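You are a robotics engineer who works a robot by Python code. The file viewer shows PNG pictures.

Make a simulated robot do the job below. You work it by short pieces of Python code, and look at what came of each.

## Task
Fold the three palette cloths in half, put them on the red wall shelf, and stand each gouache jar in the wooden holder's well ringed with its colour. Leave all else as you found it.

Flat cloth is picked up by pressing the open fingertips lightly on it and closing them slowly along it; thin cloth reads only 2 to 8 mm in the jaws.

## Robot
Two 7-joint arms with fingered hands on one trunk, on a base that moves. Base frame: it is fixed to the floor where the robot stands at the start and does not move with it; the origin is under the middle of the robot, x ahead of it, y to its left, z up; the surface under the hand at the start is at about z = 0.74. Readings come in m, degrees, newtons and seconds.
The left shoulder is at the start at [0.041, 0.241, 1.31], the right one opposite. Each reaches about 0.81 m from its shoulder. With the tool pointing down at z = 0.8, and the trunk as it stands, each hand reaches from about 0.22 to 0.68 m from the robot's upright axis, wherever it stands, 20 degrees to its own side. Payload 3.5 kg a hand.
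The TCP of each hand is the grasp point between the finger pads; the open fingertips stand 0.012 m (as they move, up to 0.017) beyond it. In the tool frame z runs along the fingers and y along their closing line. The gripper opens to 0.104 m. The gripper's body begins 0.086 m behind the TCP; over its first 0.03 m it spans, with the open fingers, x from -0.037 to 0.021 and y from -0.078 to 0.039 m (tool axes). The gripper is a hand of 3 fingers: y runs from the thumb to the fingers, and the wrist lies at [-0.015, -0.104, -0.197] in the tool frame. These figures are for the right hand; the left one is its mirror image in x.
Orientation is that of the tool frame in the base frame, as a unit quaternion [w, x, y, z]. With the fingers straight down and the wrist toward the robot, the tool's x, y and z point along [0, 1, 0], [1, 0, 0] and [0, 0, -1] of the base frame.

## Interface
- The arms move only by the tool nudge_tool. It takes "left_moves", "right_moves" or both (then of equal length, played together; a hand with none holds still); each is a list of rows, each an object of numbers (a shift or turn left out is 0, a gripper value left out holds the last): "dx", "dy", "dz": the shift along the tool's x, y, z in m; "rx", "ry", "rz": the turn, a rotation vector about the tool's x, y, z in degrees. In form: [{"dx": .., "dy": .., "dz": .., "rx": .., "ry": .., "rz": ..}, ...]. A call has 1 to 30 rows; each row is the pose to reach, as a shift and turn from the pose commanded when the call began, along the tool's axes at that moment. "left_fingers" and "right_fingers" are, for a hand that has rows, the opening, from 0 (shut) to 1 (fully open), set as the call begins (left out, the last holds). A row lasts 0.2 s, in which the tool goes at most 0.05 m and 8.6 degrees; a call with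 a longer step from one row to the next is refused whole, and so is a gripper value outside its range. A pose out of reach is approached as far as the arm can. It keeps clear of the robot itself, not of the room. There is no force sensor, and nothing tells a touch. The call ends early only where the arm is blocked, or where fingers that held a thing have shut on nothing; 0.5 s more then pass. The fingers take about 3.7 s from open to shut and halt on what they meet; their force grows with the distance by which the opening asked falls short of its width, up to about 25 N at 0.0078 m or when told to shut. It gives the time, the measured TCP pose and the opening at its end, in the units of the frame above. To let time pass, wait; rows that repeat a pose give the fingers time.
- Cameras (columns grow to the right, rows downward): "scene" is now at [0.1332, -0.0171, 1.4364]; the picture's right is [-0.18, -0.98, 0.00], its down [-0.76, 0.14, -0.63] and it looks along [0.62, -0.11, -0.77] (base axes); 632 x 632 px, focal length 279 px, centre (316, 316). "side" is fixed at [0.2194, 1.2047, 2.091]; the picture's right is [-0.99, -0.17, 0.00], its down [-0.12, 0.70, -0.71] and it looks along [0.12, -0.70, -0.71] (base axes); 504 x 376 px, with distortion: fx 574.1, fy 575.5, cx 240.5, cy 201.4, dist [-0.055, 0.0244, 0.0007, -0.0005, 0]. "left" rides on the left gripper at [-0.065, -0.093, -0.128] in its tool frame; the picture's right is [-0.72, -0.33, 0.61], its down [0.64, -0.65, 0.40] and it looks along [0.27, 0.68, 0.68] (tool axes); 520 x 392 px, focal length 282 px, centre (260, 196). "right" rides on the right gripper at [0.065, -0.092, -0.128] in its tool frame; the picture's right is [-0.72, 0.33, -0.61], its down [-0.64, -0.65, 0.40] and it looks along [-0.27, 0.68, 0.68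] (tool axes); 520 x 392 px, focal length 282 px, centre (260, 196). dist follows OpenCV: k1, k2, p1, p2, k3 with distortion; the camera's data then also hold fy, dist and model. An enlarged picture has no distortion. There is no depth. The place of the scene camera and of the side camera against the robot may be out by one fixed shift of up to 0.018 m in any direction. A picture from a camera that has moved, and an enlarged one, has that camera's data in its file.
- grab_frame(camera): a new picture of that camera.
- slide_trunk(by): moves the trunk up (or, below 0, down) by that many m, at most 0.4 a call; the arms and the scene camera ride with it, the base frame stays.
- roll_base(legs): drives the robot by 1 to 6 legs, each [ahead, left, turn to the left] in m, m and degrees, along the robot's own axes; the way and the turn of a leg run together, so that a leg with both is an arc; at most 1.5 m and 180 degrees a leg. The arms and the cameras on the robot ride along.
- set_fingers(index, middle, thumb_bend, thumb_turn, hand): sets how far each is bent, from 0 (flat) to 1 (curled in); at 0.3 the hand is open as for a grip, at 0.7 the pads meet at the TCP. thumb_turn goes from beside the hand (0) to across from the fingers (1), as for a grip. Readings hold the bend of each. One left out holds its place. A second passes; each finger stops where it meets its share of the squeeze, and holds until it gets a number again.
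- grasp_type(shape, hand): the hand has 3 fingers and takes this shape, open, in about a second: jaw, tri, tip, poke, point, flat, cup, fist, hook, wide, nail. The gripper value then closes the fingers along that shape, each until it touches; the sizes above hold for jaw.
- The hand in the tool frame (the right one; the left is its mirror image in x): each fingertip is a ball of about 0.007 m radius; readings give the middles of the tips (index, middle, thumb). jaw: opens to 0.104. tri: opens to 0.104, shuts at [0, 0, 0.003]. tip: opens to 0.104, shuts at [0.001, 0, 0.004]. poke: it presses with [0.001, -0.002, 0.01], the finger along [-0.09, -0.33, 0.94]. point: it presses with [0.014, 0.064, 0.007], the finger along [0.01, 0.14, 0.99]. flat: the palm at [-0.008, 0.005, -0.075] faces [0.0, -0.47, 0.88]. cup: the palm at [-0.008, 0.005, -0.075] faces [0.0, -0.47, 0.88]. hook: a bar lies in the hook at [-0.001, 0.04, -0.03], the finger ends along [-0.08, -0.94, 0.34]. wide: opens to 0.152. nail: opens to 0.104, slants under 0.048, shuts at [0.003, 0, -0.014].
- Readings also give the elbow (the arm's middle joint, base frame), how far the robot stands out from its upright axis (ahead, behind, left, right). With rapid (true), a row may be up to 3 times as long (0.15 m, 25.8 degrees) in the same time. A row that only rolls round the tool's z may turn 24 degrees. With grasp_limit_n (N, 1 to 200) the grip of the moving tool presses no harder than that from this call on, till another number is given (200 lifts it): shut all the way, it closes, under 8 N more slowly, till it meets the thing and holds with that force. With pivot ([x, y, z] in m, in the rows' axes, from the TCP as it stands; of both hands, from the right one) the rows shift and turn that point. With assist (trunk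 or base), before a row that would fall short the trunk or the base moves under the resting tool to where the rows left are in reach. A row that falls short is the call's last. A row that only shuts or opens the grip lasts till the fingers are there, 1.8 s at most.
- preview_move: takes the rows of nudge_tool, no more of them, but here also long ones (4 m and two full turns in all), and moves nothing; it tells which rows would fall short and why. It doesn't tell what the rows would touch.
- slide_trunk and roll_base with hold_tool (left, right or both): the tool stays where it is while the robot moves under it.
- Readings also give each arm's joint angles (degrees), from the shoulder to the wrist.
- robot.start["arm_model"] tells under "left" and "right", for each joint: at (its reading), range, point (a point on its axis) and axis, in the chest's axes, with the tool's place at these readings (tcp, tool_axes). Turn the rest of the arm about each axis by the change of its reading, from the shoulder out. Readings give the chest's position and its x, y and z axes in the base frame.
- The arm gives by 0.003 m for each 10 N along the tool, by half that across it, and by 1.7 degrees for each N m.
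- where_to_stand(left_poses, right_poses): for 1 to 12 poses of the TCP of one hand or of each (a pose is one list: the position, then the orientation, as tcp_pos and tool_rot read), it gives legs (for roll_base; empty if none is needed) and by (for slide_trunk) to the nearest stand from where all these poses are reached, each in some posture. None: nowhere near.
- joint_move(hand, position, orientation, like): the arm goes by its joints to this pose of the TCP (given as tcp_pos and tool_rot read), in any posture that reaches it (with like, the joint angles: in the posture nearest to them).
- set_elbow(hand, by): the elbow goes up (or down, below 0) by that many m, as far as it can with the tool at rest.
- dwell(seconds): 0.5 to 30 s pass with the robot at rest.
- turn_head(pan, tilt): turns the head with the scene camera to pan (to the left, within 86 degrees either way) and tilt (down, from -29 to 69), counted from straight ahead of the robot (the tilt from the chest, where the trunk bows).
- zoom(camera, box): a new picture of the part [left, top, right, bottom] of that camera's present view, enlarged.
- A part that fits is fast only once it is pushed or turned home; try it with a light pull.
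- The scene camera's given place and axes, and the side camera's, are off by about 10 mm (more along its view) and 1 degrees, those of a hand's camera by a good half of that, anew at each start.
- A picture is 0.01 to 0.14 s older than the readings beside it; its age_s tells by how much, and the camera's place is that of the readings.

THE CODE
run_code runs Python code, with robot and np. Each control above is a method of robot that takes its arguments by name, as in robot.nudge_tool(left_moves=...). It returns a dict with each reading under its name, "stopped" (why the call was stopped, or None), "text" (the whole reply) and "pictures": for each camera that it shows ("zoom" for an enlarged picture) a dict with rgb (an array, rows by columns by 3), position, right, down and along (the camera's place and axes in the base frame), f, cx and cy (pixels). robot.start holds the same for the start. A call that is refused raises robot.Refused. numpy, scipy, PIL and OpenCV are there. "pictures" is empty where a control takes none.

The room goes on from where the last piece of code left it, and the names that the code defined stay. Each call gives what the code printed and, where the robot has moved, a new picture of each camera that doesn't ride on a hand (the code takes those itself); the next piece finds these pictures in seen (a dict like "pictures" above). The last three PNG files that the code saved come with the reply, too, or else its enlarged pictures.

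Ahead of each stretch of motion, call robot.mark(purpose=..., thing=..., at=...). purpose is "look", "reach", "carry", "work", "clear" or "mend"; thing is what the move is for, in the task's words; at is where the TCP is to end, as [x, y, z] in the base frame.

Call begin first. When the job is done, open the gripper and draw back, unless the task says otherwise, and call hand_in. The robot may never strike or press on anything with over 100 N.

Request:
begin()

```text
The code runs in /workdir/runs/start0.
time_s: 0.0
left_tcp_pos: [0.3867, 0.1363, 0.9132]
left_tool_rot: [0.0, 0.707, 0.707, 0.0]
left_finger_gap: 0.1036
left_shape: jaw
left_bend: [0.3, 0.3, 0.3, 0.97]
left_fingertips: [[-0.0061, 0.0584, 0.0033], [0.0115, 0.0585, 0.0039], [0.0001, -0.0591, 0.0009]]
left_joint angles: [0.7, 9.3, -25.4, 123.6, -9.3, -83.9, 26.3]
left_elbow: [0.053, 0.277, 1.01]
right_tcp_pos: [0.2447, -0.1432, 0.8981]
right_tool_rot: [0.0, 0.707, 0.707, 0.0]
right_finger_gap: 0.1036
right_shape: jaw
right_bend: [0.3, 0.3, 0.3, 0.97]
right_fingertips: [[0.0055, 0.0583, 0.003], [-0.0107, 0.0592, 0.0045], [-0.0004, -0.0594, 0.0019]]
right_joint angles: [-18.9, 27.6, -40.5, 140.6, -22.5, -80.7, 47.1]
right_elbow: [-0.043, -0.364, 1.047]
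trunk travel left (down, up): [-0.406, 0.349]
robot x, y, heading: [-0.0005, -0.0018, 0.1]
stands out: [0.46, 0.24, 0.34, 0.44]
chest position: [0.0211, -0.0, 1.3114]
chest axes: [[0.9983, 0.0, -0.0587], [0.0, 1.0, 0.0], [0.0587, 0.0, 0.9983]]
head pan, tilt: [-10.1, 50.6]
at 0 s; pictures: scene, side
```

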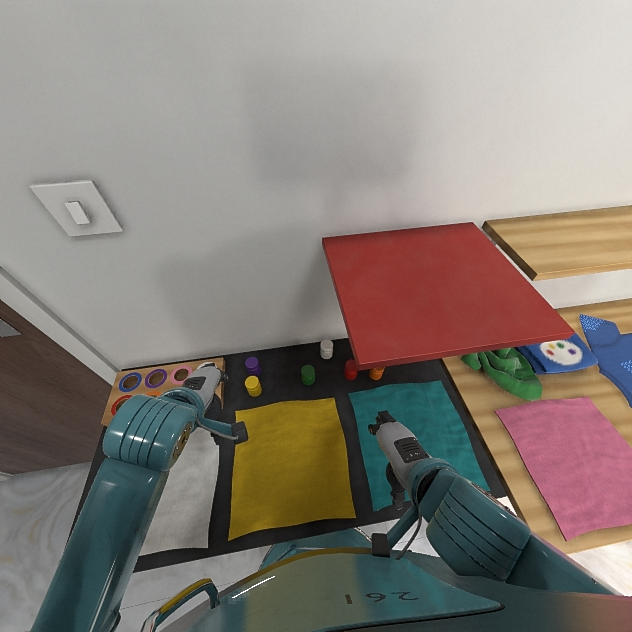

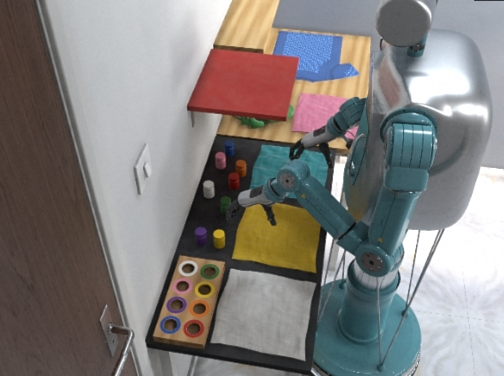

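```python
import json
from PIL import Image
print(robot.start.keys())
for k,v in robot.start['pictures'].items():
    print(k,{a:b for a,b in v.items() if a!='rgb'})
print(json.dumps(robot.start['arm_model']))
r=robot.zoom(camera='side',box=[130,120,360,376])
print(r['text'])
z1=r['pictures']['zoom']; print({a:b for a,b in z1.items() if a!='rgb'}, z1['rgb'].shape)
r=robot.zoom(camera='scene',box=[80,300,400,620])
r=robot.zoom(camera='scene',box=[310,200,632,560])
```

```text
dict_keys(['stopped', 'text', 'time_s', 'left_tcp_pos', 'left_tool_rot', 'left_finger_gap', 'left_shape', 'left_bend', 'left_fingertips', 'left_joint angles', 'left_elbow', 'right_tcp_pos', 'right_tool_rot', 'right_finger_gap', 'right_shape', 'right_bend', 'right_fingertips', 'right_joint angles', 'right_elbow', 'trunk travel left (down, up)', 'robot x, y, heading', 'stands out', 'chest position', 'chest axes', 'head pan, tilt', 'pictures', 'arm_model'])
scene {'position': array([ 0.1332, -0.0171,  1.4364]), 'right': array([-0.1753, -0.9845,  0.    ]), 'down': array([-0.7607,  0.1355, -0.6349]), 'along': array([ 0.625 , -0.1113, -0.7726]), 'f': 278.8, 'cx': 316.0, 'cy': 316.0, 'age_s': 0.079}
right {'position': array([ 0.1518, -0.0778,  1.0272]), 'right': array([ 0.3267, -0.7188,  0.6137]), 'down': array([-0.6528, -0.6411, -0.4034]), 'along': array([ 0.6834, -0.2689, -0.6787]), 'f': 282.5, 'cx': 260.0, 'cy': 196.0, 'age_s': 0.07}
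left {'position': array([0.2928, 0.072 , 1.0408]), 'right': array([-0.3258, -0.719 , -0.6139]), 'down': array([-0.6522,  0.641 , -0.4046]), 'along': array([ 0.6845,  0.2685, -0.6777]), 'f': 282.5, 'cx': 260.0, 'cy': 196.0, 'age_s': 0.086}
side {'position': array([0.2194, 1.2047, 2.091 ]), 'right': array([-0.9855, -0.1694,  0.    ]), 'down': array([-0.12  ,  0.6982, -0.7057]), 'along': array([ 0.1195, -0.6955, -0.7085]), 'f': 574.1, 'cx': 240.5, 'cy': 201.4, 'fy': 575.5, 'dist': array([-0.055 ,  0.0244,  0.0007, -0.0005,  0.    ]), 'model': 'radial', 'age_s': 0.081}
{"left": {"at": [0.73, 9.32, -25.37, 123.56, -9.31, -83.95, 26.33], "range": [[-66.0, 170.0], [-23.0, 147.0], [-147.0, 147.0], [2.0, 144.0], [-164.0, 164.0], [-115.0, 115.0], [-172.0, 172.0]], "point": [[0.02, 0.1735, 0.0], [0.02, 0.2405, 0.0], [0.0211, 0.2552, -0.0893], [0.0498, 0.2772, -0.2993], [0.131, 0.235, -0.2795], [0.2723, 0.1514, -0.1854], [0.308, 0.1514, -0.2272]], "axis": [[0.0, -1.0, 0.0], [0.9999, 0.0, 0.0128], [-0.0126, -0.1619, 0.9867], [-0.4265, -0.8917, -0.1517], [-0.7467, 0.4418, -0.4973], [-0.3383, -0.8959, -0.288], [-0.6482, 0.0001, 0.7615]], "slides": [false, false, false, false, false, false, false], "tcp": [0.3883, 0.1363, -0.3761], "tool_axes": [[0.0006, 1.0, 0.0005], [0.9982, -0.0006, 0.0594], [0.0594, 0.0004, -0.9982]]}, "right": {"at": [-18.86, 27.65, -40.47, 140.6, -22.45, -80.69, 47.15], "range": [[-66.0, 170.0], [-23.0, 147.0], [-147.0, 147.0], [2.0, 144.0], [-164.0, 164.0], [-115.0, 115.0], [-172.0, 172.0]], "point": [[0.02, -0.1735, 0.0], [0.02, -0.2405, 0.0], [-0.0059, -0.2825, -0.0758], [-0.0485, -0.364, -0.2681], [0.015, -0.2952, -0.2675], [0.1317, -0.1582, -0.2086], [0.1673, -0.1583, -0.2506]], "axis": [[0.0, -1.0, 0.0], [-0.9463, 0.0, 0.3233], [-0.2864, -0.4641, -0.8382], [0.7283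, -0.6739, 0.1243], [0.6165, 0.7235, 0.3107], [0.5587, -0.68, 0.4748], [0.6472, -0.0004, -0.7623]], "slides": [false, false, false, false, false, false, false], "tcp": [0.2475, -0.1432, -0.3995], "tool_axes": [[0.0002, 1.0, -0.0004], [0.9983, -0.0001, 0.0581], [0.0581, -0.0005, -0.9983]]}}
1.47 times; it has an f, cx and cy of its own
{'position': array([0.2194, 1.2047, 2.091 ]), 'right': array([-0.9855, -0.1694,  0.    ]), 'down': array([-0.12  ,  0.6982, -0.7057]), 'along': array([ 0.1195, -0.6955, -0.7085]), 'f': 841.2, 'cx': 245.1, 'cy': 119.4, 'age_s': 0.081} (376, 504, 3)
at 0 s; pictures: 002_zoom.png, 003_zoom.png, 004_zoom.png
```

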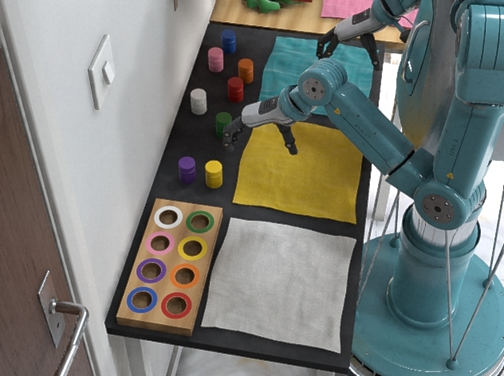

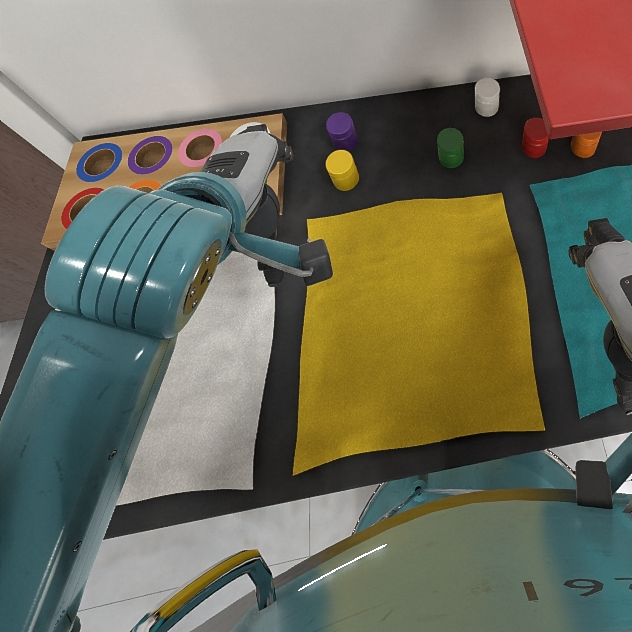

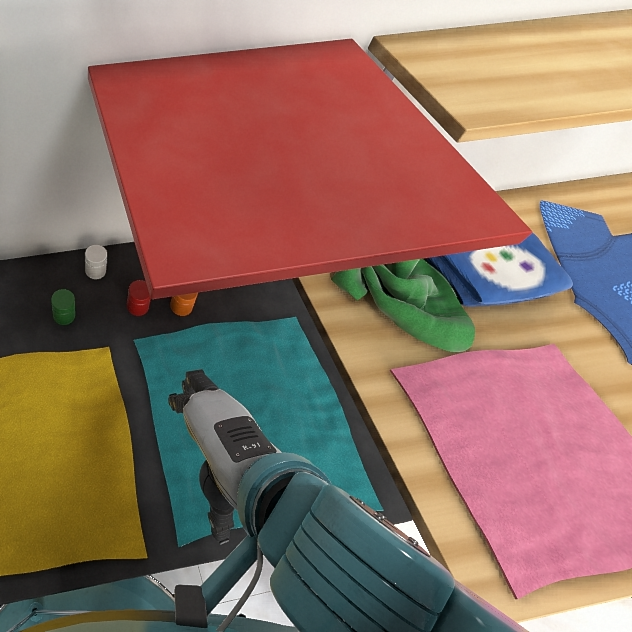

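```python
import cv2
P={}
def Z(cam,box,name=None):
    r=robot.zoom(camera=cam,box=box); p=r['pictures']['zoom']
    if name: P[name]=p
    return p
Z('side',[170,10,380,167],'s_far')
Z('side',[180,125,290,265],'s_jars')
Z('side',[140,245,260,355],'s_hold')
```

```text
at 0 s; pictures: 005_zoom.png, 006_zoom.png, 007_zoom.png
```

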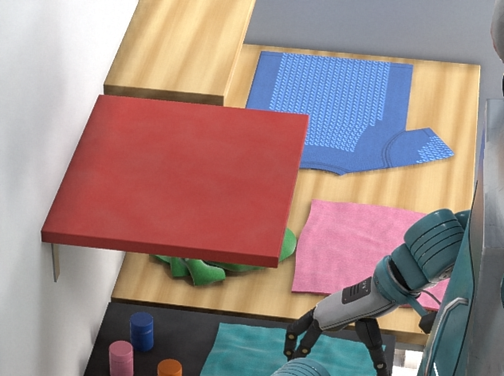

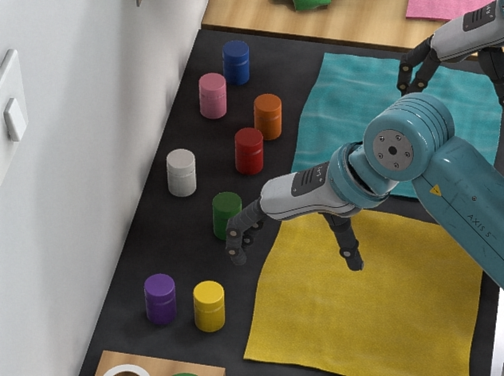

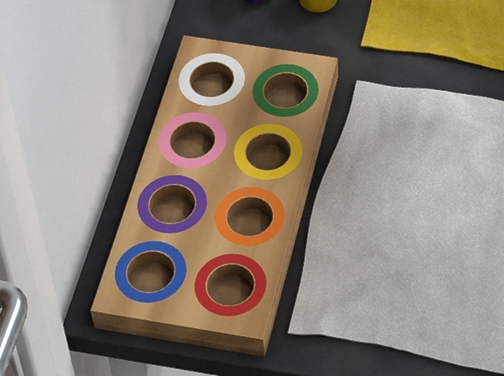

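```python
for c in ['left','right']:
    r=robot.grab_frame(camera=c); P[c+'0']=r['pictures'][c]
    Image.fromarray(P[c+'0']['rgb']).resize((1040,784),Image.LANCZOS).save(c+'0.png')
```

```text
at 0 s; pictures: left0.png, right0.png
```

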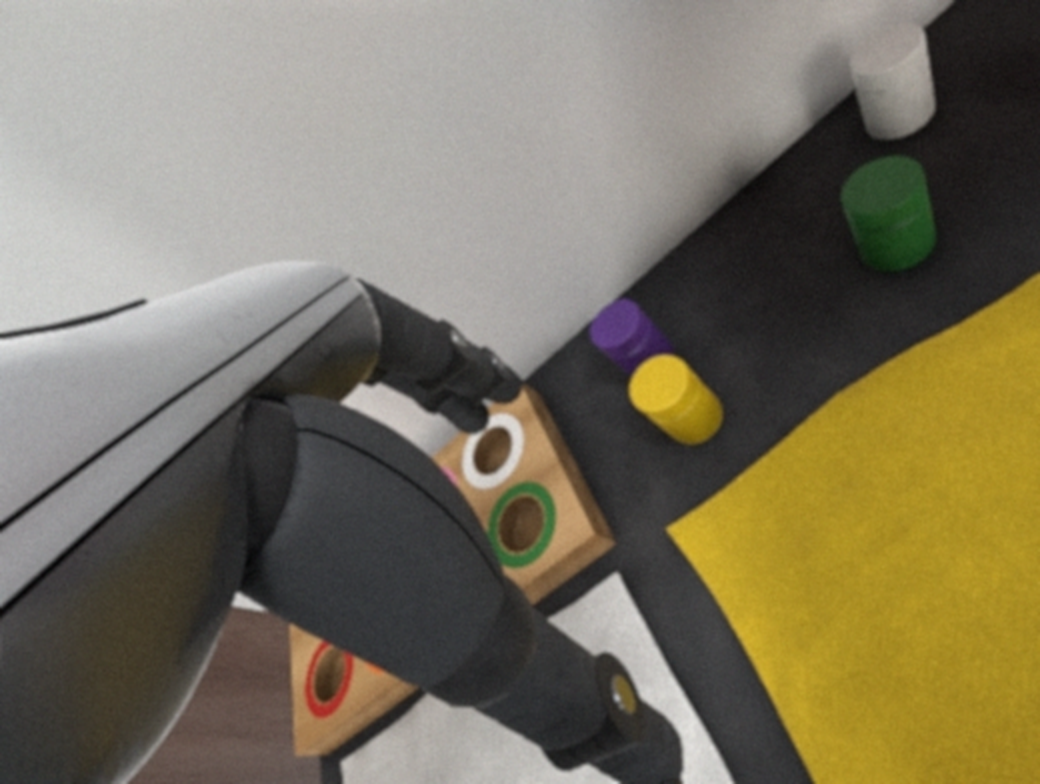

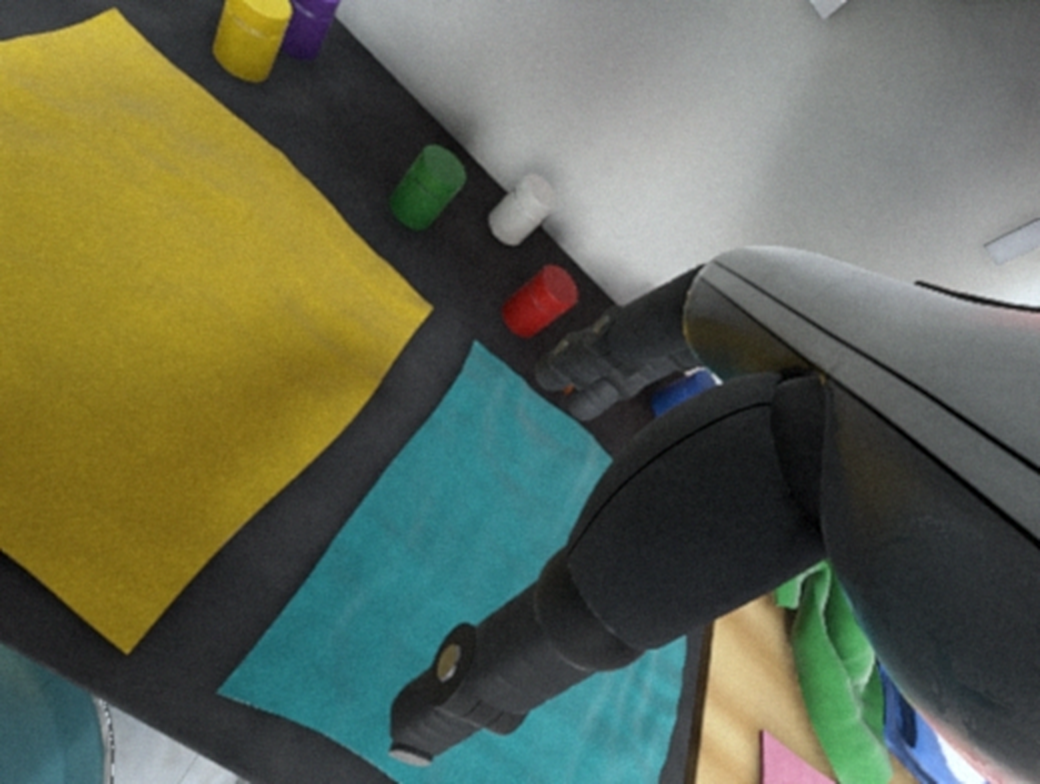

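```python
def ray(p,u,v):
    if 'dist' in p and p.get('dist') is not None:
        K=np.array([[p['f'],0,p['cx']],[0,p['fy'],p['cy']],[0,0,1]])
        x,y=cv2.undistortPoints(np.array([[[u,v]]],float),K,np.array(p['dist']))[0,0]
    else:
        x=(u-p['cx'])/p['f']; y=(v-p['cy'])/p['f']
    d=x*np.array(p['right'])+y*np.array(p['down'])+np.array(p['along'])
    return np.array(p['position']),d/np.linalg.norm(d)
def atz(p,u,v,z):
    o,d=ray(p,u,v); return o+d*(z-o[2])/d[2]
def proj(p,X):
    d=np.array(X)-p['position']; zz=d@p['along']
    return np.array([p['cx']+p['f']*(d@p['right'])/zz,p['cy']+p['f']*(d@p['down'])/zz])
def tri(obs):
    A=np.zeros((3,3));b=np.zeros(3)
    for p,u,v in obs:
        o,d=ray(p,u,v);M=np.eye(3)-np.outer(d,d);A+=M;b+=M@o
    X=np.linalg.solve(A,b)
    return X,[round(float(np.linalg.norm(np.cross(X-ray(p,u,v)[0],ray(p,u,v)[1]))),4) for p,u,v in obs]
np.set_printoptions(precision=4,suppress=True)
Z('scene',[95,340,235,480],'c_hold')
Z('scene',[225,320,395,490],'c_jars')
Z('scene',[120,420,370,632],'c_near')
for k in ['c_hold','c_jars','c_near']: print(k,P[k]['f'],P[k]['cx'],P[k]['cy'],P[k]['rgb'].shape)
```

```text
c_hold 1258.7 997.7 -108.3 (632, 632, 3)
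c_jars 1036.5 338.3 -14.9 (632, 632, 3)
c_near 704.8 495.5 -166.8 (632, 632, 3)
at 0 s; pictures: 010_zoom.png, 011_zoom.png, 012_zoom.png
```

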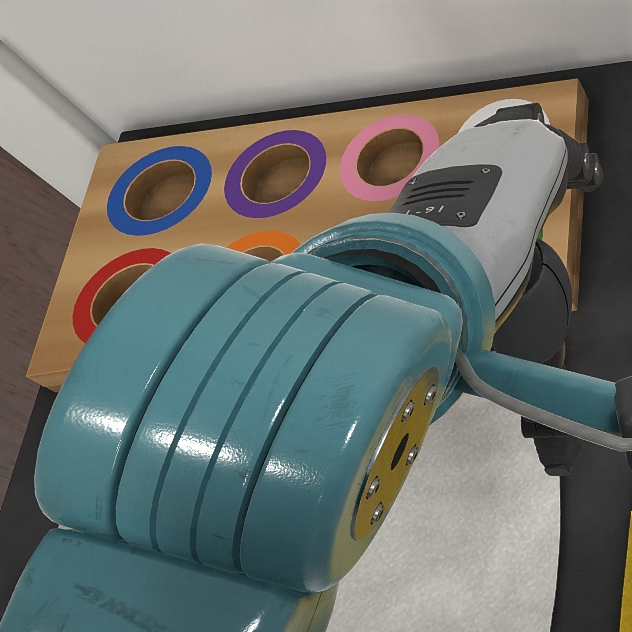

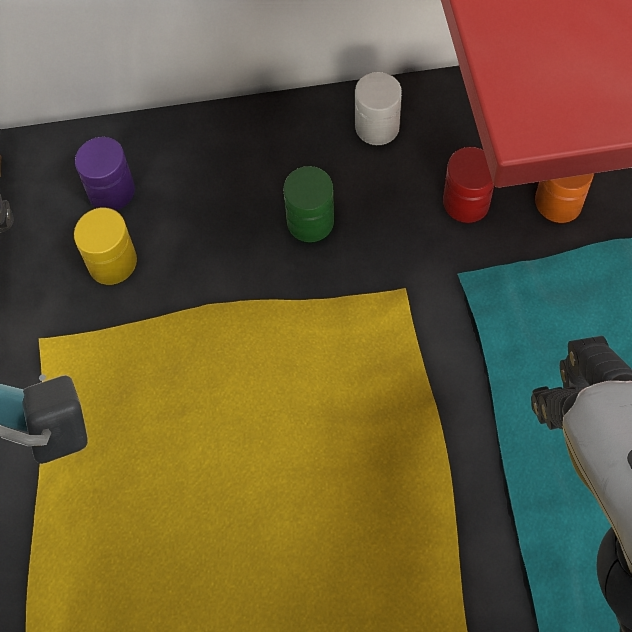

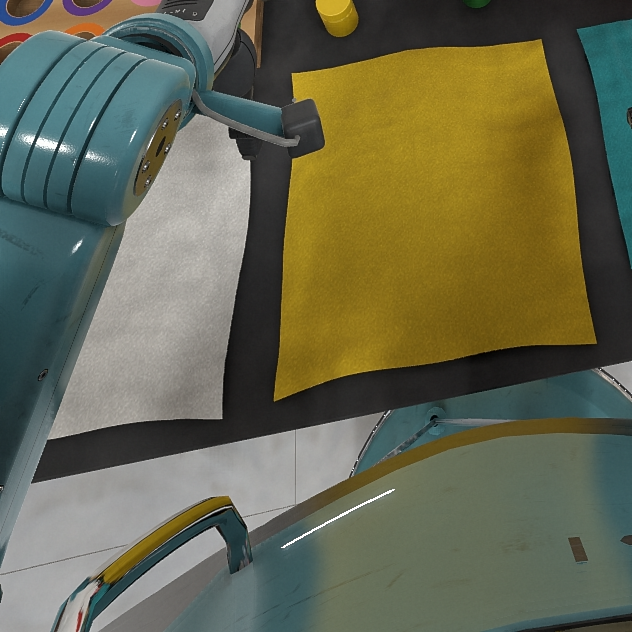

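```python
Z('side',[200,250,335,370],'s_white')
Z('side',[220,135,345,280],'s_yt')
Z('scene',[310,210,590,400],'c_shelf')
for k in ['s_white','s_yt','c_shelf']: print(k,P[k]['f'],P[k]['cx'],P[k]['cy'],P[k]['rgb'].shape)
```

```text
s_white 1792.3 167.0 -151.6 (376, 504, 3)
s_yt 1489.9 142.5 172.3 (376, 504, 3)
c_shelf 629.3 13.5 340.8 (632, 632, 3)
at 0 s; pictures: 013_zoom.png, 014_zoom.png, 015_zoom.png
```

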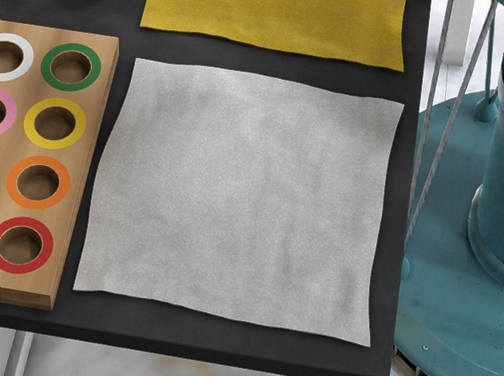

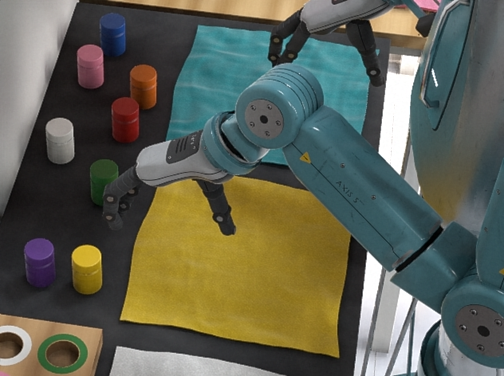

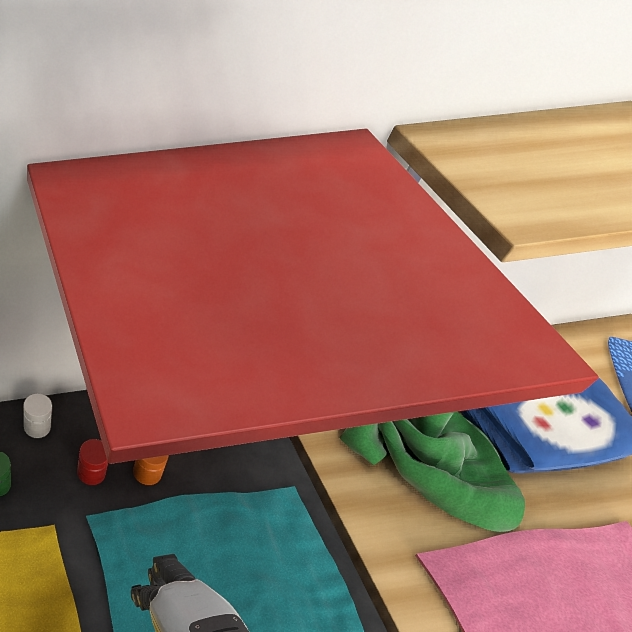

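```python
from scipy.optimize import least_squares
from scipy.spatial.transform import Rotation as Rot
L0,R0=P['left0'],P['right0']
obs={
'y_fl':[('c_jars',39,338.5),('s_yt',120.5,319.5),('s_white',139.5,26),('left0',333,263.5),('right0',58,4.5)],
'y_fr':[('c_jars',406.5,288.5),('right0',216.5,153.5)],
'y_nl':[('c_near',274,401.5),('s_yt',339,357.5),('s_white',403.5,72)],
'y_nr':[('c_near',596.5,344),('right0',64,327)],
'w_nr':[('c_near',222.5,419),('s_white',405,103.5)],
'w_fr':[('s_white',135,58),('left0',309.5,286)],
't_fl':[('c_jars',457.5,273.5),('right0',238,170)],
't_fr':[('c_shelf',296,487),('s_yt',198,26)],
'j_yellow':[('c_jars',100.5,231),('s_jars',208.7,292.5),('left0',330,191)],
'j_purple':[('c_jars',100.5,158.5),('s_jars',160,285),('left0',308,161.5)],
'j_green':[('c_jars',308.5,188),('s_jars',226.5,202),('left0',442,94.5),('right0',221,83.5)],
'j_white':[('c_jars',378,90.5),('s_jars',180.5,158.5),('left0',444,26)],
'j_red':[('c_jars',470,167),('s_jars',248.7,137.5),('right0',280,142.5)],
'h_blue':[('c_hold',160,190),('s_hold',150.5,271.5)],
'h_purple':[('c_hold',275.5,173.5),('s_hold',172.5,203.7)],
'h_pink':[('c_hold',389.5,157),('s_hold',192.7,139.7)],
'h_white':[('s_hold',212,79.5),('left0',246.5,225.5)],
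'h_green':[('s_hold',285.5,90),('left0',261,262)],
'h_red':[('s_hold',230.5,285),('left0',164.7,339)],
'hc_fl':[('c_hold',102,145.5),('s_hold',91,311)],
'hc_fr':[('c_hold',578,79),('s_hold',183.5,36)],
'hc_nl':[('c_hold',26,375),('s_hold',267,339.5)],
'sh_fl':[('c_shelf',27,165),('s_far',41,231)],
'sh_fr':[('c_shelf',368,129),('s_far',99,95.5)],
'sh_nl':[('c_shelf',108,449),('s_far',279,257)],
'sh_nr':[('c_shelf',597,377),('s_far',308.5,114.5)],
}
def camof(n): return {'c':'scene','s':'side','l':'left','r':'right'}[n[0]]
def corr(p,x):
    q=dict(p);R=Rot.from_rotvec(x[3:6]).as_matrix()
    M=np.array([p['right'],p['down'],p['along']]).T
    M2=M@R
    q['position']=np.array(p['position'])+M@x[:3]
    q['right'],q['down'],q['along']=M2.T
    return q
names=list(obs)
X0=np.array([tri([(P[c],u,v) for c,u,v in obs[n]])[0] for n in names])
for n,x in zip(names,X0): print(n,x,tri([(P[c],u,v) for c,u,v in obs[n]])[1])
cams=['scene','side','left','right']
def res(x):
    C={c:x[6*i:6*i+6] for i,c in enumerate(cams)}
    X=x[24:].reshape(-1,3);r=[]
    for n,Xi in zip(names,X):
        for c,u,v in obs[n]:
            r+=list((proj(corr(P[c],C[camof(c)]),Xi)-[u,v])/(1.0 if c[0] in 'cs' else 0.7))
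    for c in cams:
        s=(0.010,1.0) if c in('scene','side') else (0.004,0.5)
        r+=list(C[c][:3]/s[0])+list(C[c][3:]/np.radians(s[1]*0.7))
    D=dict(zip(names,X))
    for grp,s in [([n for n in names if n[0] in 'ywt'],0.0015),([n for n in names if n[0]=='j'],0.0005),([n for n in names if n[0]=='h'],0.0005),([n for n in names if n[0]=='s'],0.0005)]:
        z=np.array([D[n][2] for n in grp]); r+=list((z-z.mean())/s)
    r.append((np.mean([D[n][2] for n in names if n[0] in 'ywt'])-0.743)/0.005)
    return np.array(r)
s=least_squares(res,np.r_[np.zeros(24),X0.ravel()],loss='soft_l1')
print(s.cost); CC={c:s.x[6*i:6*i+6] for i,c in enumerate(cams)}
for c in cams: print(c,CC[c][:3],np.degrees(CC[c][3:]))
W=dict(zip(names,s.x[24:].reshape(-1,3)))
for n in names: print(n,W[n],[np.round(proj(corr(P[c],CC[camof(c)]),W[n])-[u,v],1).tolist() for c,u,v in obs[n]])
```

```text
y_fl [0.427  0.1374 0.7598] [0.0092, 0.0014, 0.0024, 0.0055, 0.0057]
y_fr [ 0.3954 -0.1036  0.7913] [0.0053, 0.0053]
y_nl [0.174  0.1458 0.754 ] [0.0054, 0.0028, 0.0026]
y_nr [ 0.1539 -0.0768  0.9848] [0.0043, 0.0043]
w_nr [0.1687 0.1832 0.7548] [0.0037, 0.0037]
w_fr [0.4242 0.1782 0.7601] [0.0024, 0.0024]
t_fl [ 0.4013 -0.1379  0.7885] [0.0066, 0.0066]
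t_fr [ 0.4143 -0.4104  0.7475] [0.0044, 0.0044]
j_yellow [0.4725 0.0887 0.8009] [0.0067, 0.0057, 0.0063]
j_purple [0.5282 0.0873 0.7996] [0.0064, 0.0066, 0.0074]
j_green [ 0.4791 -0.0487  0.8035] [0.01, 0.0072, 0.011, 0.0041]
j_white [ 0.5527 -0.1165  0.7939] [0.0059, 0.0098, 0.0127]
j_red [ 0.4725 -0.1618  0.8102] [0.0088, 0.0047, 0.0072]
h_blue [0.5448 0.3997 0.7683] [0.0047, 0.0047]
h_purple [0.5433 0.3355 0.7693] [0.0047, 0.0047]
h_pink [0.5424 0.2714 0.7699] [0.0047, 0.0047]
h_white [0.5401 0.2129 0.7766] [0.0045, 0.0045]
h_green [0.4769 0.2129 0.7778] [0.0034, 0.0034]
h_red [0.4804 0.4033 0.7734] [0.0033, 0.0033]
hc_fl [0.5816 0.4412 0.7671] [0.0045, 0.0045]
hc_fr [0.5772 0.1645 0.7694] [0.0046, 0.0046]
hc_nl [0.4434 0.4427 0.7695] [0.0028, 0.0028]
sh_fl [ 0.6023 -0.1144  1.1064] [0.0044, 0.0044]
sh_fr [ 0.6004 -0.4427  1.1048] [0.0022, 0.0022]
sh_nl [ 0.3091 -0.1055  1.1127] [0.0039, 0.0039]
sh_nr [ 0.3078 -0.4386  1.1054] [0.004, 0.004]
18.713375482851898
scene [-0.0019 -0.0032  0.0133] [ 0.385  -0.8236  0.1603]
side [-0.002   0.0077  0.0011] [-0.2175 -0.2868  0.0469]
left [-0.0027 -0.0036  0.    ] [ 0.3855  0.053  -0.2858]
right [-0.0018  0.0069 -0.0018] [-0.1067 -0.2221 -0.0249]
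y_fl [0.4393 0.1452 0.7444] [[0.1, -0.6], [-1.0, 0.2], [-0.2, -0.2], [0.7, 0.8], [-0.2, -0.0]]
y_fr [ 0.4307 -0.1046  0.7439] [[-0.4, -0.1], [0.1, 0.5]]
y_nl [0.1852 0.1558 0.7426] [[-0.3, -0.4], [0.4, 0.2], [0.3, -0.5]]
y_nr [ 0.1779 -0.0947  0.7435] [[0.1, 0.0], [-0.0, -0.0]]
w_nr [0.1811 0.1933 0.7435] [[-0.0, -0.1], [0.1, 0.0]]
w_fr [0.436  0.1836 0.7435] [[0.3, 0.2], [-0.1, -0.2]]
t_fl [ 0.4353 -0.1422  0.7437] [[-0.0, -0.1], [-0.1, 0.1]]
t_fr [ 0.4274 -0.3943  0.7431] [[-0.3, 0.0], [0.2, -0.5]]
j_yellow [0.4869 0.0947 0.7902] [[-0.1, -0.6], [-0.0, -0.6], [0.2, 0.8]]
j_purple [0.543  0.0934 0.7903] [[-0.2, -0.4], [-0.1, -0.2], [0.4, 0.4]]
j_green [ 0.4934 -0.0474  0.7901] [[-0.3, 0.8], [0.7, 0.3], [-0.4, -0.5], [0.8, -0.0]]
j_white [ 0.5637 -0.1104  0.7903] [[0.3, 0.8], [-0.3, 0.5], [-0.3, -0.4]]
j_red [ 0.4899 -0.1616  0.7903] [[0.8, 0.3], [-1.1, 0.1], [-0.5, -0.3]]
h_blue [0.556  0.4126 0.7649] [[0.1, -0.2], [0.3, 0.3]]
h_purple [0.555  0.3482 0.765 ] [[0.2, -0.0], [0.0, 0.3]]
h_pink [0.5543 0.2838 0.765 ] [[0.2, 0.0], [-0.0, 0.3]]
h_white [0.5535 0.2194 0.7649] [[-0.0, -0.1], [-0.0, 0.0]]
h_green [0.4893 0.2197 0.7648] [[0.1, -0.1], [-0.1, -0.0]]
h_red [0.491  0.4138 0.7649] [[0.8, 0.4], [-0.3, -1.3]]
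hc_fl [0.5924 0.4542 0.7648] [[-0.1, -0.0], [0.0, -0.1]]
hc_fr [0.5892 0.1768 0.7648] [[-0.2, 0.0], [0.0, -0.4]]
hc_nl [0.4558 0.4555 0.7649] [[-0.0, 0.9], [-3.1, -0.6]]
sh_fl [ 0.6121 -0.1048  1.1   ] [[-0.1, -0.3], [0.3, -0.0]]
sh_fr [ 0.6083 -0.4266  1.1   ] [[-0.3, 0.0], [0.3, -0.9]]
sh_nl [ 0.3219 -0.1     1.1002] [[0.2, 0.3], [-0.8, 0.4]]
sh_nr [ 0.3182 -0.4205  1.1001] [[0.2, -0.2], [0.1, 1.0]]
at 0 s; pictures: none, as the robot has not moved
```

```python
def C_(n): return corr(P[n],CC[camof(n)])
zj=0.7902; zh=0.7649; zt=0.743
J={k[2:]:W[k] for k in W if k[0]=='j'}
for n,(u,v) in {'orange':(267.7,102.5),'pink':(212.3,82),'blue':(236,49)}.items(): J[n]=atz(C_('s_jars'),u,v,zj)
for n in J: print(n,J[n])
H={k[2:]:W[k] for k in W if k[:2]=='h_'}
for n,(u,v) in {'yellow':(268.3,151.7),'orange':(250,216.3)}.items(): H[n]=atz(C_('s_hold'),u,v,zh)
for n in H: print('well',n,H[n])
print('jar dia',np.linalg.norm(atz(C_('c_jars'),283.5,188,zj)-atz(C_('c_jars'),333.5,188,zj)),np.linalg.norm(atz(C_('s_jars'),193.5,292.5,zj)-atz(C_('s_jars'),224,292.5,zj)))
print('well dia',np.linalg.norm(atz(C_('s_hold'),206,285,zh)-atz(C_('s_hold'),254,285,zh)),np.linalg.norm(atz(C_('s_hold'),190,79,zh)-atz(C_('s_hold'),233.5,79,zh)))
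print('white',atz(C_('s_white'),73.5,290,zt),atz(C_('s_white'),370.5,346.5,zt))
print('teal nl',atz(C_('right0'),109,346,zt),'teal nr', atz(C_('s_yt'),379,37,zt))
print('table near edge',atz(C_('c_near'),35,482,0.74),atz(C_('c_near'),630,361,0.74),atz(C_('s_white'),391,372,0.74),atz(C_('s_yt'),388,36,0.74))
print('table far',atz(C_('c_jars'),2,129,0.74),atz(C_('c_jars'),457,66,0.74),atz(C_('s_hold'),64,325,0.74))
print('table right',atz(C_('s_jars'),201,28,0.74),atz(C_('s_yt'),388,35,0.74))
print('shelf thick', [atz(C_('c_shelf'),110,463,z) for z in (1.085,1.08)])
print(robot.start['text'])
```

```text
yellow [0.4869 0.0947 0.7902]
purple [0.543  0.0934 0.7903]
green [ 0.4934 -0.0474  0.7901]
white [ 0.5637 -0.1104  0.7903]
red [ 0.4899 -0.1616  0.7903]
orange [ 0.4765 -0.2299  0.7902]
pink [ 0.5532 -0.2569  0.7902]
blue [ 0.5356 -0.3268  0.7902]
well blue [0.556  0.4126 0.7649]
well purple [0.555  0.3482 0.765 ]
well pink [0.5543 0.2838 0.765 ]
well white [0.5535 0.2194 0.7649]
well green [0.4893 0.2197 0.7648]
well red [0.491  0.4138 0.7649]
well yellow [0.4899 0.2848 0.7649]
well orange [0.4907 0.3491 0.7649]
jar dia 0.03447204218283597 0.034047400056560366
well dia 0.03737919601941943 0.0370435466138564
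white [0.4419 0.4353 0.743 ] [0.1893 0.4452 0.743 ]
teal nl [ 0.1817 -0.1319  0.743 ] teal nr [ 0.176  -0.4117  0.743 ]
table near edge [0.1681 0.3259 0.74  ] [ 0.1631 -0.1179  0.74  ] [0.1706 0.4637 0.74  ] [ 0.1637 -0.4196  0.74  ]
table far [0.614  0.1772 0.74  ] [ 0.6096 -0.1852  0.74  ] [0.6166 0.4558 0.74  ]
table right [ 0.6039 -0.4228  0.74  ] [ 0.1638 -0.4217  0.74  ]
shelf thick [array([ 0.3207, -0.1025,  1.085 ]), array([ 0.3233, -0.1037,  1.08  ])]
time_s: 0.0
left_tcp_pos: [0.3867, 0.1363, 0.9132]
left_tool_rot: [0.0, 0.707, 0.707, 0.0]
left_finger_gap: 0.1036
left_shape: jaw
left_bend: [0.3, 0.3, 0.3, 0.97]
left_fingertips: [[-0.0061, 0.0584, 0.0033], [0.0115, 0.0585, 0.0039], [0.0001, -0.0591, 0.0009]]
left_joint angles: [0.7, 9.3, -25.4, 123.6, -9.3, -83.9, 26.3]
left_elbow: [0.053, 0.277, 1.01]
right_tcp_pos: [0.2447, -0.1432, 0.8981]
right_tool_rot: [0.0, 0.707, 0.707, 0.0]
right_finger_gap: 0.1036
right_shape: jaw
right_bend: [0.3, 0.3, 0.3, 0.97]
right_fingertips: [[0.0055, 0.0583, 0.003], [-0.0107, 0.0592, 0.0045], [-0.0004, -0.0594, 0.0019]]
right_joint angles: [-18.9, 27.6, -40.5, 140.6, -22.5, -80.7, 47.1]
right_elbow: [-0.043, -0.364, 1.047]
trunk travel left (down, up): [-0.406, 0.349]
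robot x, y, heading: [-0.0005, -0.0018, 0.1]
stands out: [0.46, 0.24, 0.34, 0.44]
chest position: [0.0211, -0.0, 1.3114]
chest axes: [[0.9983, 0.0, -0.0587], [0.0, 1.0, 0.0], [0.0587, 0.0, 0.9983]]
head pan, tilt: [-10.1, 50.6]
at 0 s; pictures: none, as the robot has not moved
```

```python
from scipy.spatial.transform import Slerp
from scipy.interpolate import CubicSpline, PchipInterpolator
def topview(p,z,x0,x1,y0,y1,res=0.001,grid=0.05):
    xs=np.arange(x1,x0,-res); ys=np.arange(y1,y0,-res)
    XX,YY=np.meshgrid(xs,ys,indexing='ij')
    d=np.stack([XX,YY,np.full_like(XX,z)],-1)-p['position']
    zz=d@p['along']; a=(d@p['right'])/zz; b=(d@p['down'])/zz
    u=p['cx']+p['f']*a; v=p['cy']+p['f']*b
    u[zz<=0]=-1
    im=cv2.remap(np.ascontiguousarray(p['rgb']),u.astype('f4'),v.astype('f4'),cv2.INTER_CUBIC)
    if grid:
        ov=im.copy()
        for x in np.arange(np.ceil(x0/grid)*grid,x1,grid):
            r=int(round((x1-x)/res)); cv2.line(ov,(0,r),(im.shape[1],r),(255,255,255),1); cv2.putText(im,'%.2f'%x,(2,r-2),0,0.4,(255,80,255),1); cv2.putText(ov,'%.2f'%x,(2,r-2),0,0.4,(255,80,255),1)
        for y in np.arange(np.ceil(y0/grid)*grid,y1,grid):
            c=int(round((y1-y)/res)); cv2.line(ov,(c,0),(c,im.shape[0]),(255,255,255),1); cv2.putText(im,'%.2f'%y,(c+2,12),0,0.4,(255,80,255),1); cv2.putText(ov,'%.2f'%y,(c+2,12),0,0.4,(255,80,255),1)
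        im=cv2.addWeighted(im,0.7,ov,0.3,0)
    return im
def save(im,n): Image.fromarray(im).save(n+'.png')
def q2R(q): return Rot.from_quat([q[1],q[2],q[3],q[0]])
def R2q(R): x,y,z,w=R.as_quat(); return [w,x,y,z]
RD=Rot.from_matrix(np.array([[0,1,0],[1,0,0],[0,0,-1.]]).T)
def ori(yaw=0,tilt=0,roll=0):
    # yaw about base z; tilt>0: the fingers point forward
    return Rot.from_euler('z',yaw,degrees=True)*Rot.from_euler('y',-tilt,degrees=True)*Rot.from_euler('x',roll,degrees=True)*RD
S=dict(robot.start)
CMD={h:(np.array(S[h+'_tcp_pos']),q2R(S[h+'_tool_rot'])) for h in('left','right')}
def meas(h): return np.array(S[h+'_tcp_pos']),q2R(S[h+'_tool_rot'])
def sync():
    for h in('left','right'): CMD[h]=meas(h)
def torows(h,poses):
    p0,R0_=CMD[h]; out=[]
    for p,R in poses:
        d=R0_.inv().apply(np.array(p)-p0); r=np.degrees((R0_.inv()*R).as_rotvec())
        out.append(dict(zip(['dx','dy','dz','rx','ry','rz'],[float(round(t,5)) for t in list(d)+list(r)])))
    return out
def path(h,wps,n=None,v=0.035,w=6.5,ease=True):
    pts=[CMD[h]]+[(np.array(p,float),R) for p,R in wps]
    seg=[max(np.linalg.norm(b[0]-a[0])/v,np.degrees((a[1].inv()*b[1]).magnitude())/w,1e-3) for a,b in zip(pts,pts[1:])]
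    t=np.r_[0,np.cumsum(seg)]
    if n is None: n=int(np.ceil(t[-1]*(1.25 if ease else 1)))+(1 if ease else 0)
    u=np.arange(1,n+1)/n
    if ease:
        a=0.2; vm=1/(1-a)
        u=np.where(u<a,vm*u*u/(2*a),np.where(u>1-a,1-vm*(1-u)**2/(2*a),vm*(u-a/2)))
    tt=np.clip(u*t[-1],0,t[-1])
    Pp=PchipInterpolator(t,np.array([p for p,_ in pts]))(tt)
    Rs=Slerp(t,Rot.concatenate([R for _,R in pts]))(tt)
    return [(Pp[i],Rs[i]) for i in range(n)]
def both(lw,rw,**k):
    n=k.pop('n',None) or max(len(path('left',lw,**k)),len(path('right',rw,**k)))
    return path('left',lw,n=n,**k),path('right',rw,n=n,**k)
def show(hs=('left','right')):
    print('t',S['time_s'],'stopped',S['stopped'],'base',S['robot x, y, heading'],'chest',S['chest position'])
    for h in hs:
        p,R=meas(h)
        print(h,p,'err',p-CMD[h][0],np.degrees((R*CMD[h][1].inv()).as_rotvec()).round(2),'gap',S[h+'_finger_gap'],'bend',S[h+'_bend'],'\n   tips',S[h+'_fingertips'],'elbow',S[h+'_elbow'],'q',S[h+'_joint angles'])
def go(L=None,R=None,lf=None,rf=None,quiet=False,**k):
    a=dict(k)
    if L: a['left_moves']=torows('left',L)
    if R: a['right_moves']=torows('right',R)
    if lf is not None: a['left_fingers']=float(lf)
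    if rf is not None: a['right_fingers']=float(rf)
    r=robot.nudge_tool(**a); S.update(r)
    if L: CMD['left']=L[-1]
    if R: CMD['right']=R[-1]
    if r['stopped']: print('STOPPED',r['text'])
    if not quiet: show([h for h,x in(('left',L),('right',R)) if x])
    return r
def prev(L=None,R=None):
    a={}
    if L: a['left_moves']=torows('left',L)
    if R: a['right_moves']=torows('right',R)
    r=robot.preview_move(**a); print(r['text']); return r
save(topview(C_('c_near'),0.743,0.14,0.48,-0.16,0.22,0.0005),'top_y')
L,R=both([([0.312,0.125,0.80],ori()),([0.312,0.125,0.755],ori())],[([0.304,-0.08,0.80],ori()),([0.304,-0.08,0.755],ori())])
r=prev(L,R); print(len(L),r.keys())
sc=corr(robot.start['pictures']['scene'],CC['scene'])
print('wood table corner',atz(sc,567,553,0.74),atz(sc,632,541,0.74))
```

```text
every row is in reach
left fingertips at the last pose, as now bent (base frame): [[0.37, 0.119, 0.752], [0.371, 0.136, 0.751], [0.253, 0.125, 0.753]]
right fingertips at the last pose, as now bent (base frame): [[0.362, -0.074, 0.752], [0.363, -0.091, 0.751], [0.245, -0.08, 0.753]]
8 dict_keys(['stopped', 'text', 'every row is in reach', 'left fingertips at the last pose, as now bent (base frame)', 'right fingertips at the last pose, as now bent (base frame)', 'pictures'])
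wood table corner [ 0.0602 -0.4685  0.74  ] [ 0.0551 -0.6019  0.74  ]
at 0 s; pictures: scene, side, top_y.png
```

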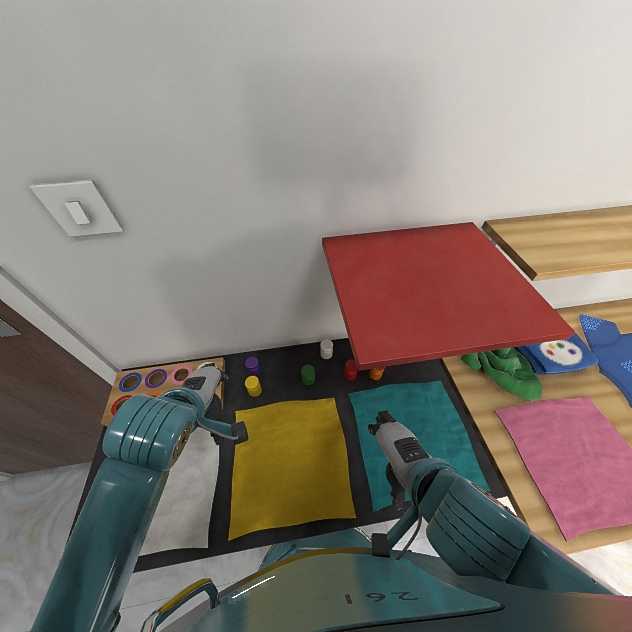

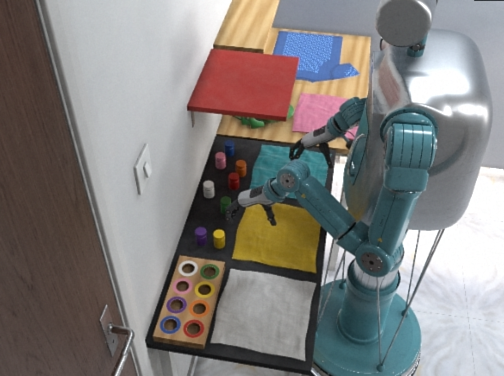

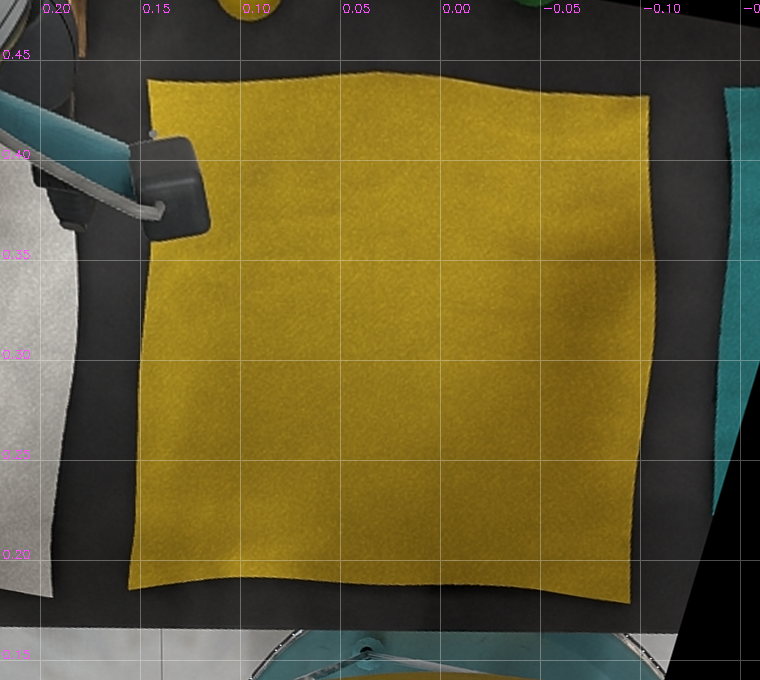

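```python
LOG=[]
def handpics(tag,hs=('left','right'),sv=True):
    for c in hs:
        r=robot.grab_frame(camera=c); p=r['pictures'][c]; p['tcp']=meas(c); p['tips']=S[c+'_fingertips']; P[c+tag]=p
        if sv: Image.fromarray(p['rgb']).resize((1040,784),Image.LANCZOS).save(c+tag+'.png')
gl=np.array([0.3145,0.124]); gr=np.array([0.307,-0.080]); O=ori(-2)
robot.mark(purpose='reach',thing='yellow palette cloth',at=[0.3145,0.124,0.757])
L,R=both([([*gl,0.785],O)],[([0.295,-0.09,0.83],O),([*gr,0.785],O)],v=0.025)
go(L,R,lf=0.55,rf=0.55)
handpics('1')
```

```text
t 2.2 stopped None base [-0.0005, -0.0018, 0.1] chest [0.0211, -0.0001, 1.3112]
left [0.3144 0.1243 0.7848] err [-0.0001  0.0003 -0.0002] [ 0.24 -0.09  0.06] gap 0.057 bend [0.48, 0.48, 0.48, 1.0] 
   tips [[-0.006, 0.0361, 0.0039], [0.0114, 0.0358, 0.0045], [0.0002, -0.036, 0.0027]] elbow [-0.023, 0.293, 1.019] q [-13.7, 12.8, -30.9, 109.5, -20.1, -57.5, 37.7]
right [ 0.3068 -0.0801  0.7844] err [-0.0002 -0.0001 -0.0006] [0.09 0.24 0.06] gap 0.0552 bend [0.48, 0.48, 0.49, 1.0] 
   tips [[0.0052, 0.0357, 0.0038], [-0.0116, 0.0349, 0.0042], [0.0004, -0.0361, 0.0021]] elbow [0.005, -0.288, 1.013] q [-7.6, 12.7, -43.4, 106.2, -27.2, -65.3, 53.3]
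at 2 s; pictures: scene, side, left1.png, right1.png
```

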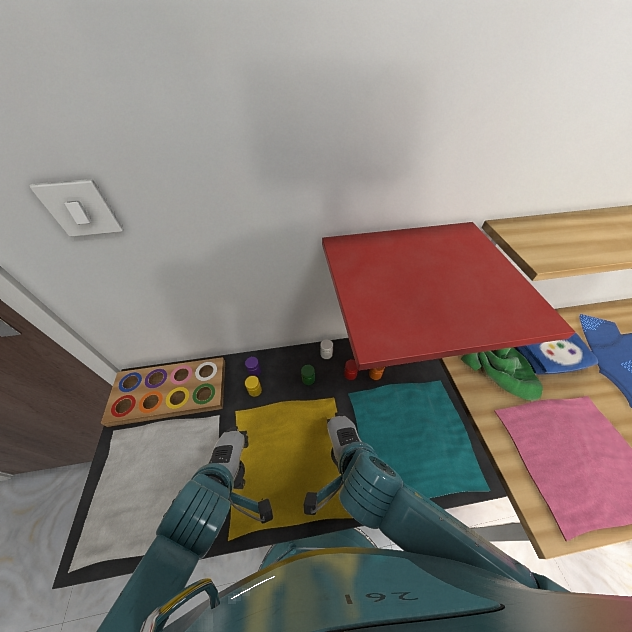

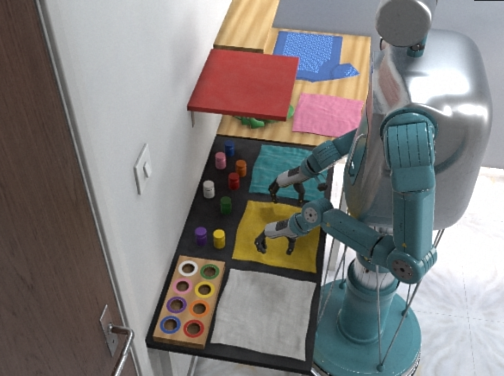

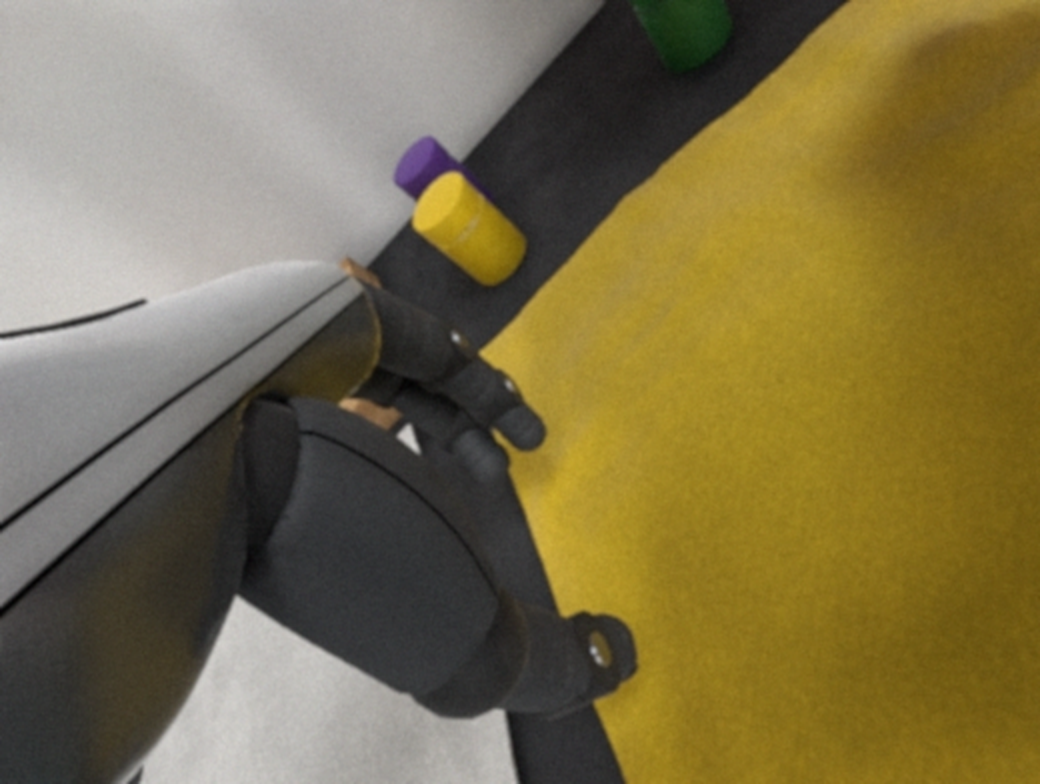

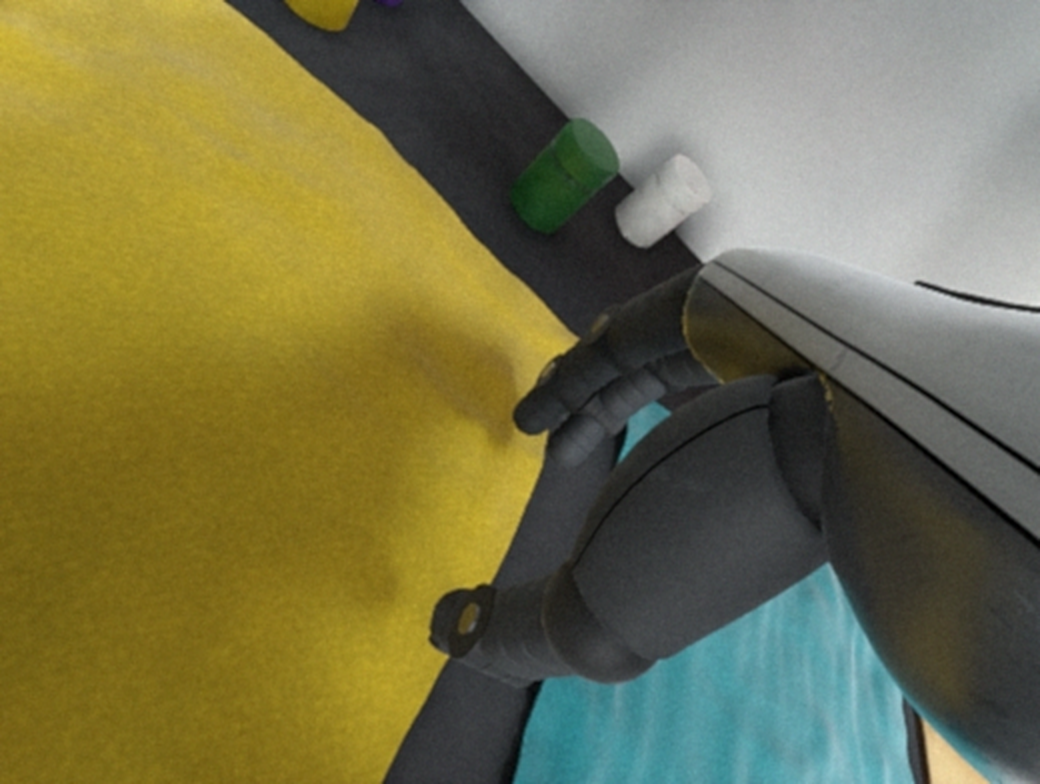

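```python
Z('scene',[98,325,228,455],'c_hold2')
for c in ['left','right']:
    p=Z(c,[170,50,300,148] if c=='left' else [245,45,375,143],c+'1z'); p['tcp']=meas(c)
P['c_full1']=seen['scene']
```

```text
at 2 s; pictures: 022_zoom.png, 023_zoom.png, 024_zoom.png
```

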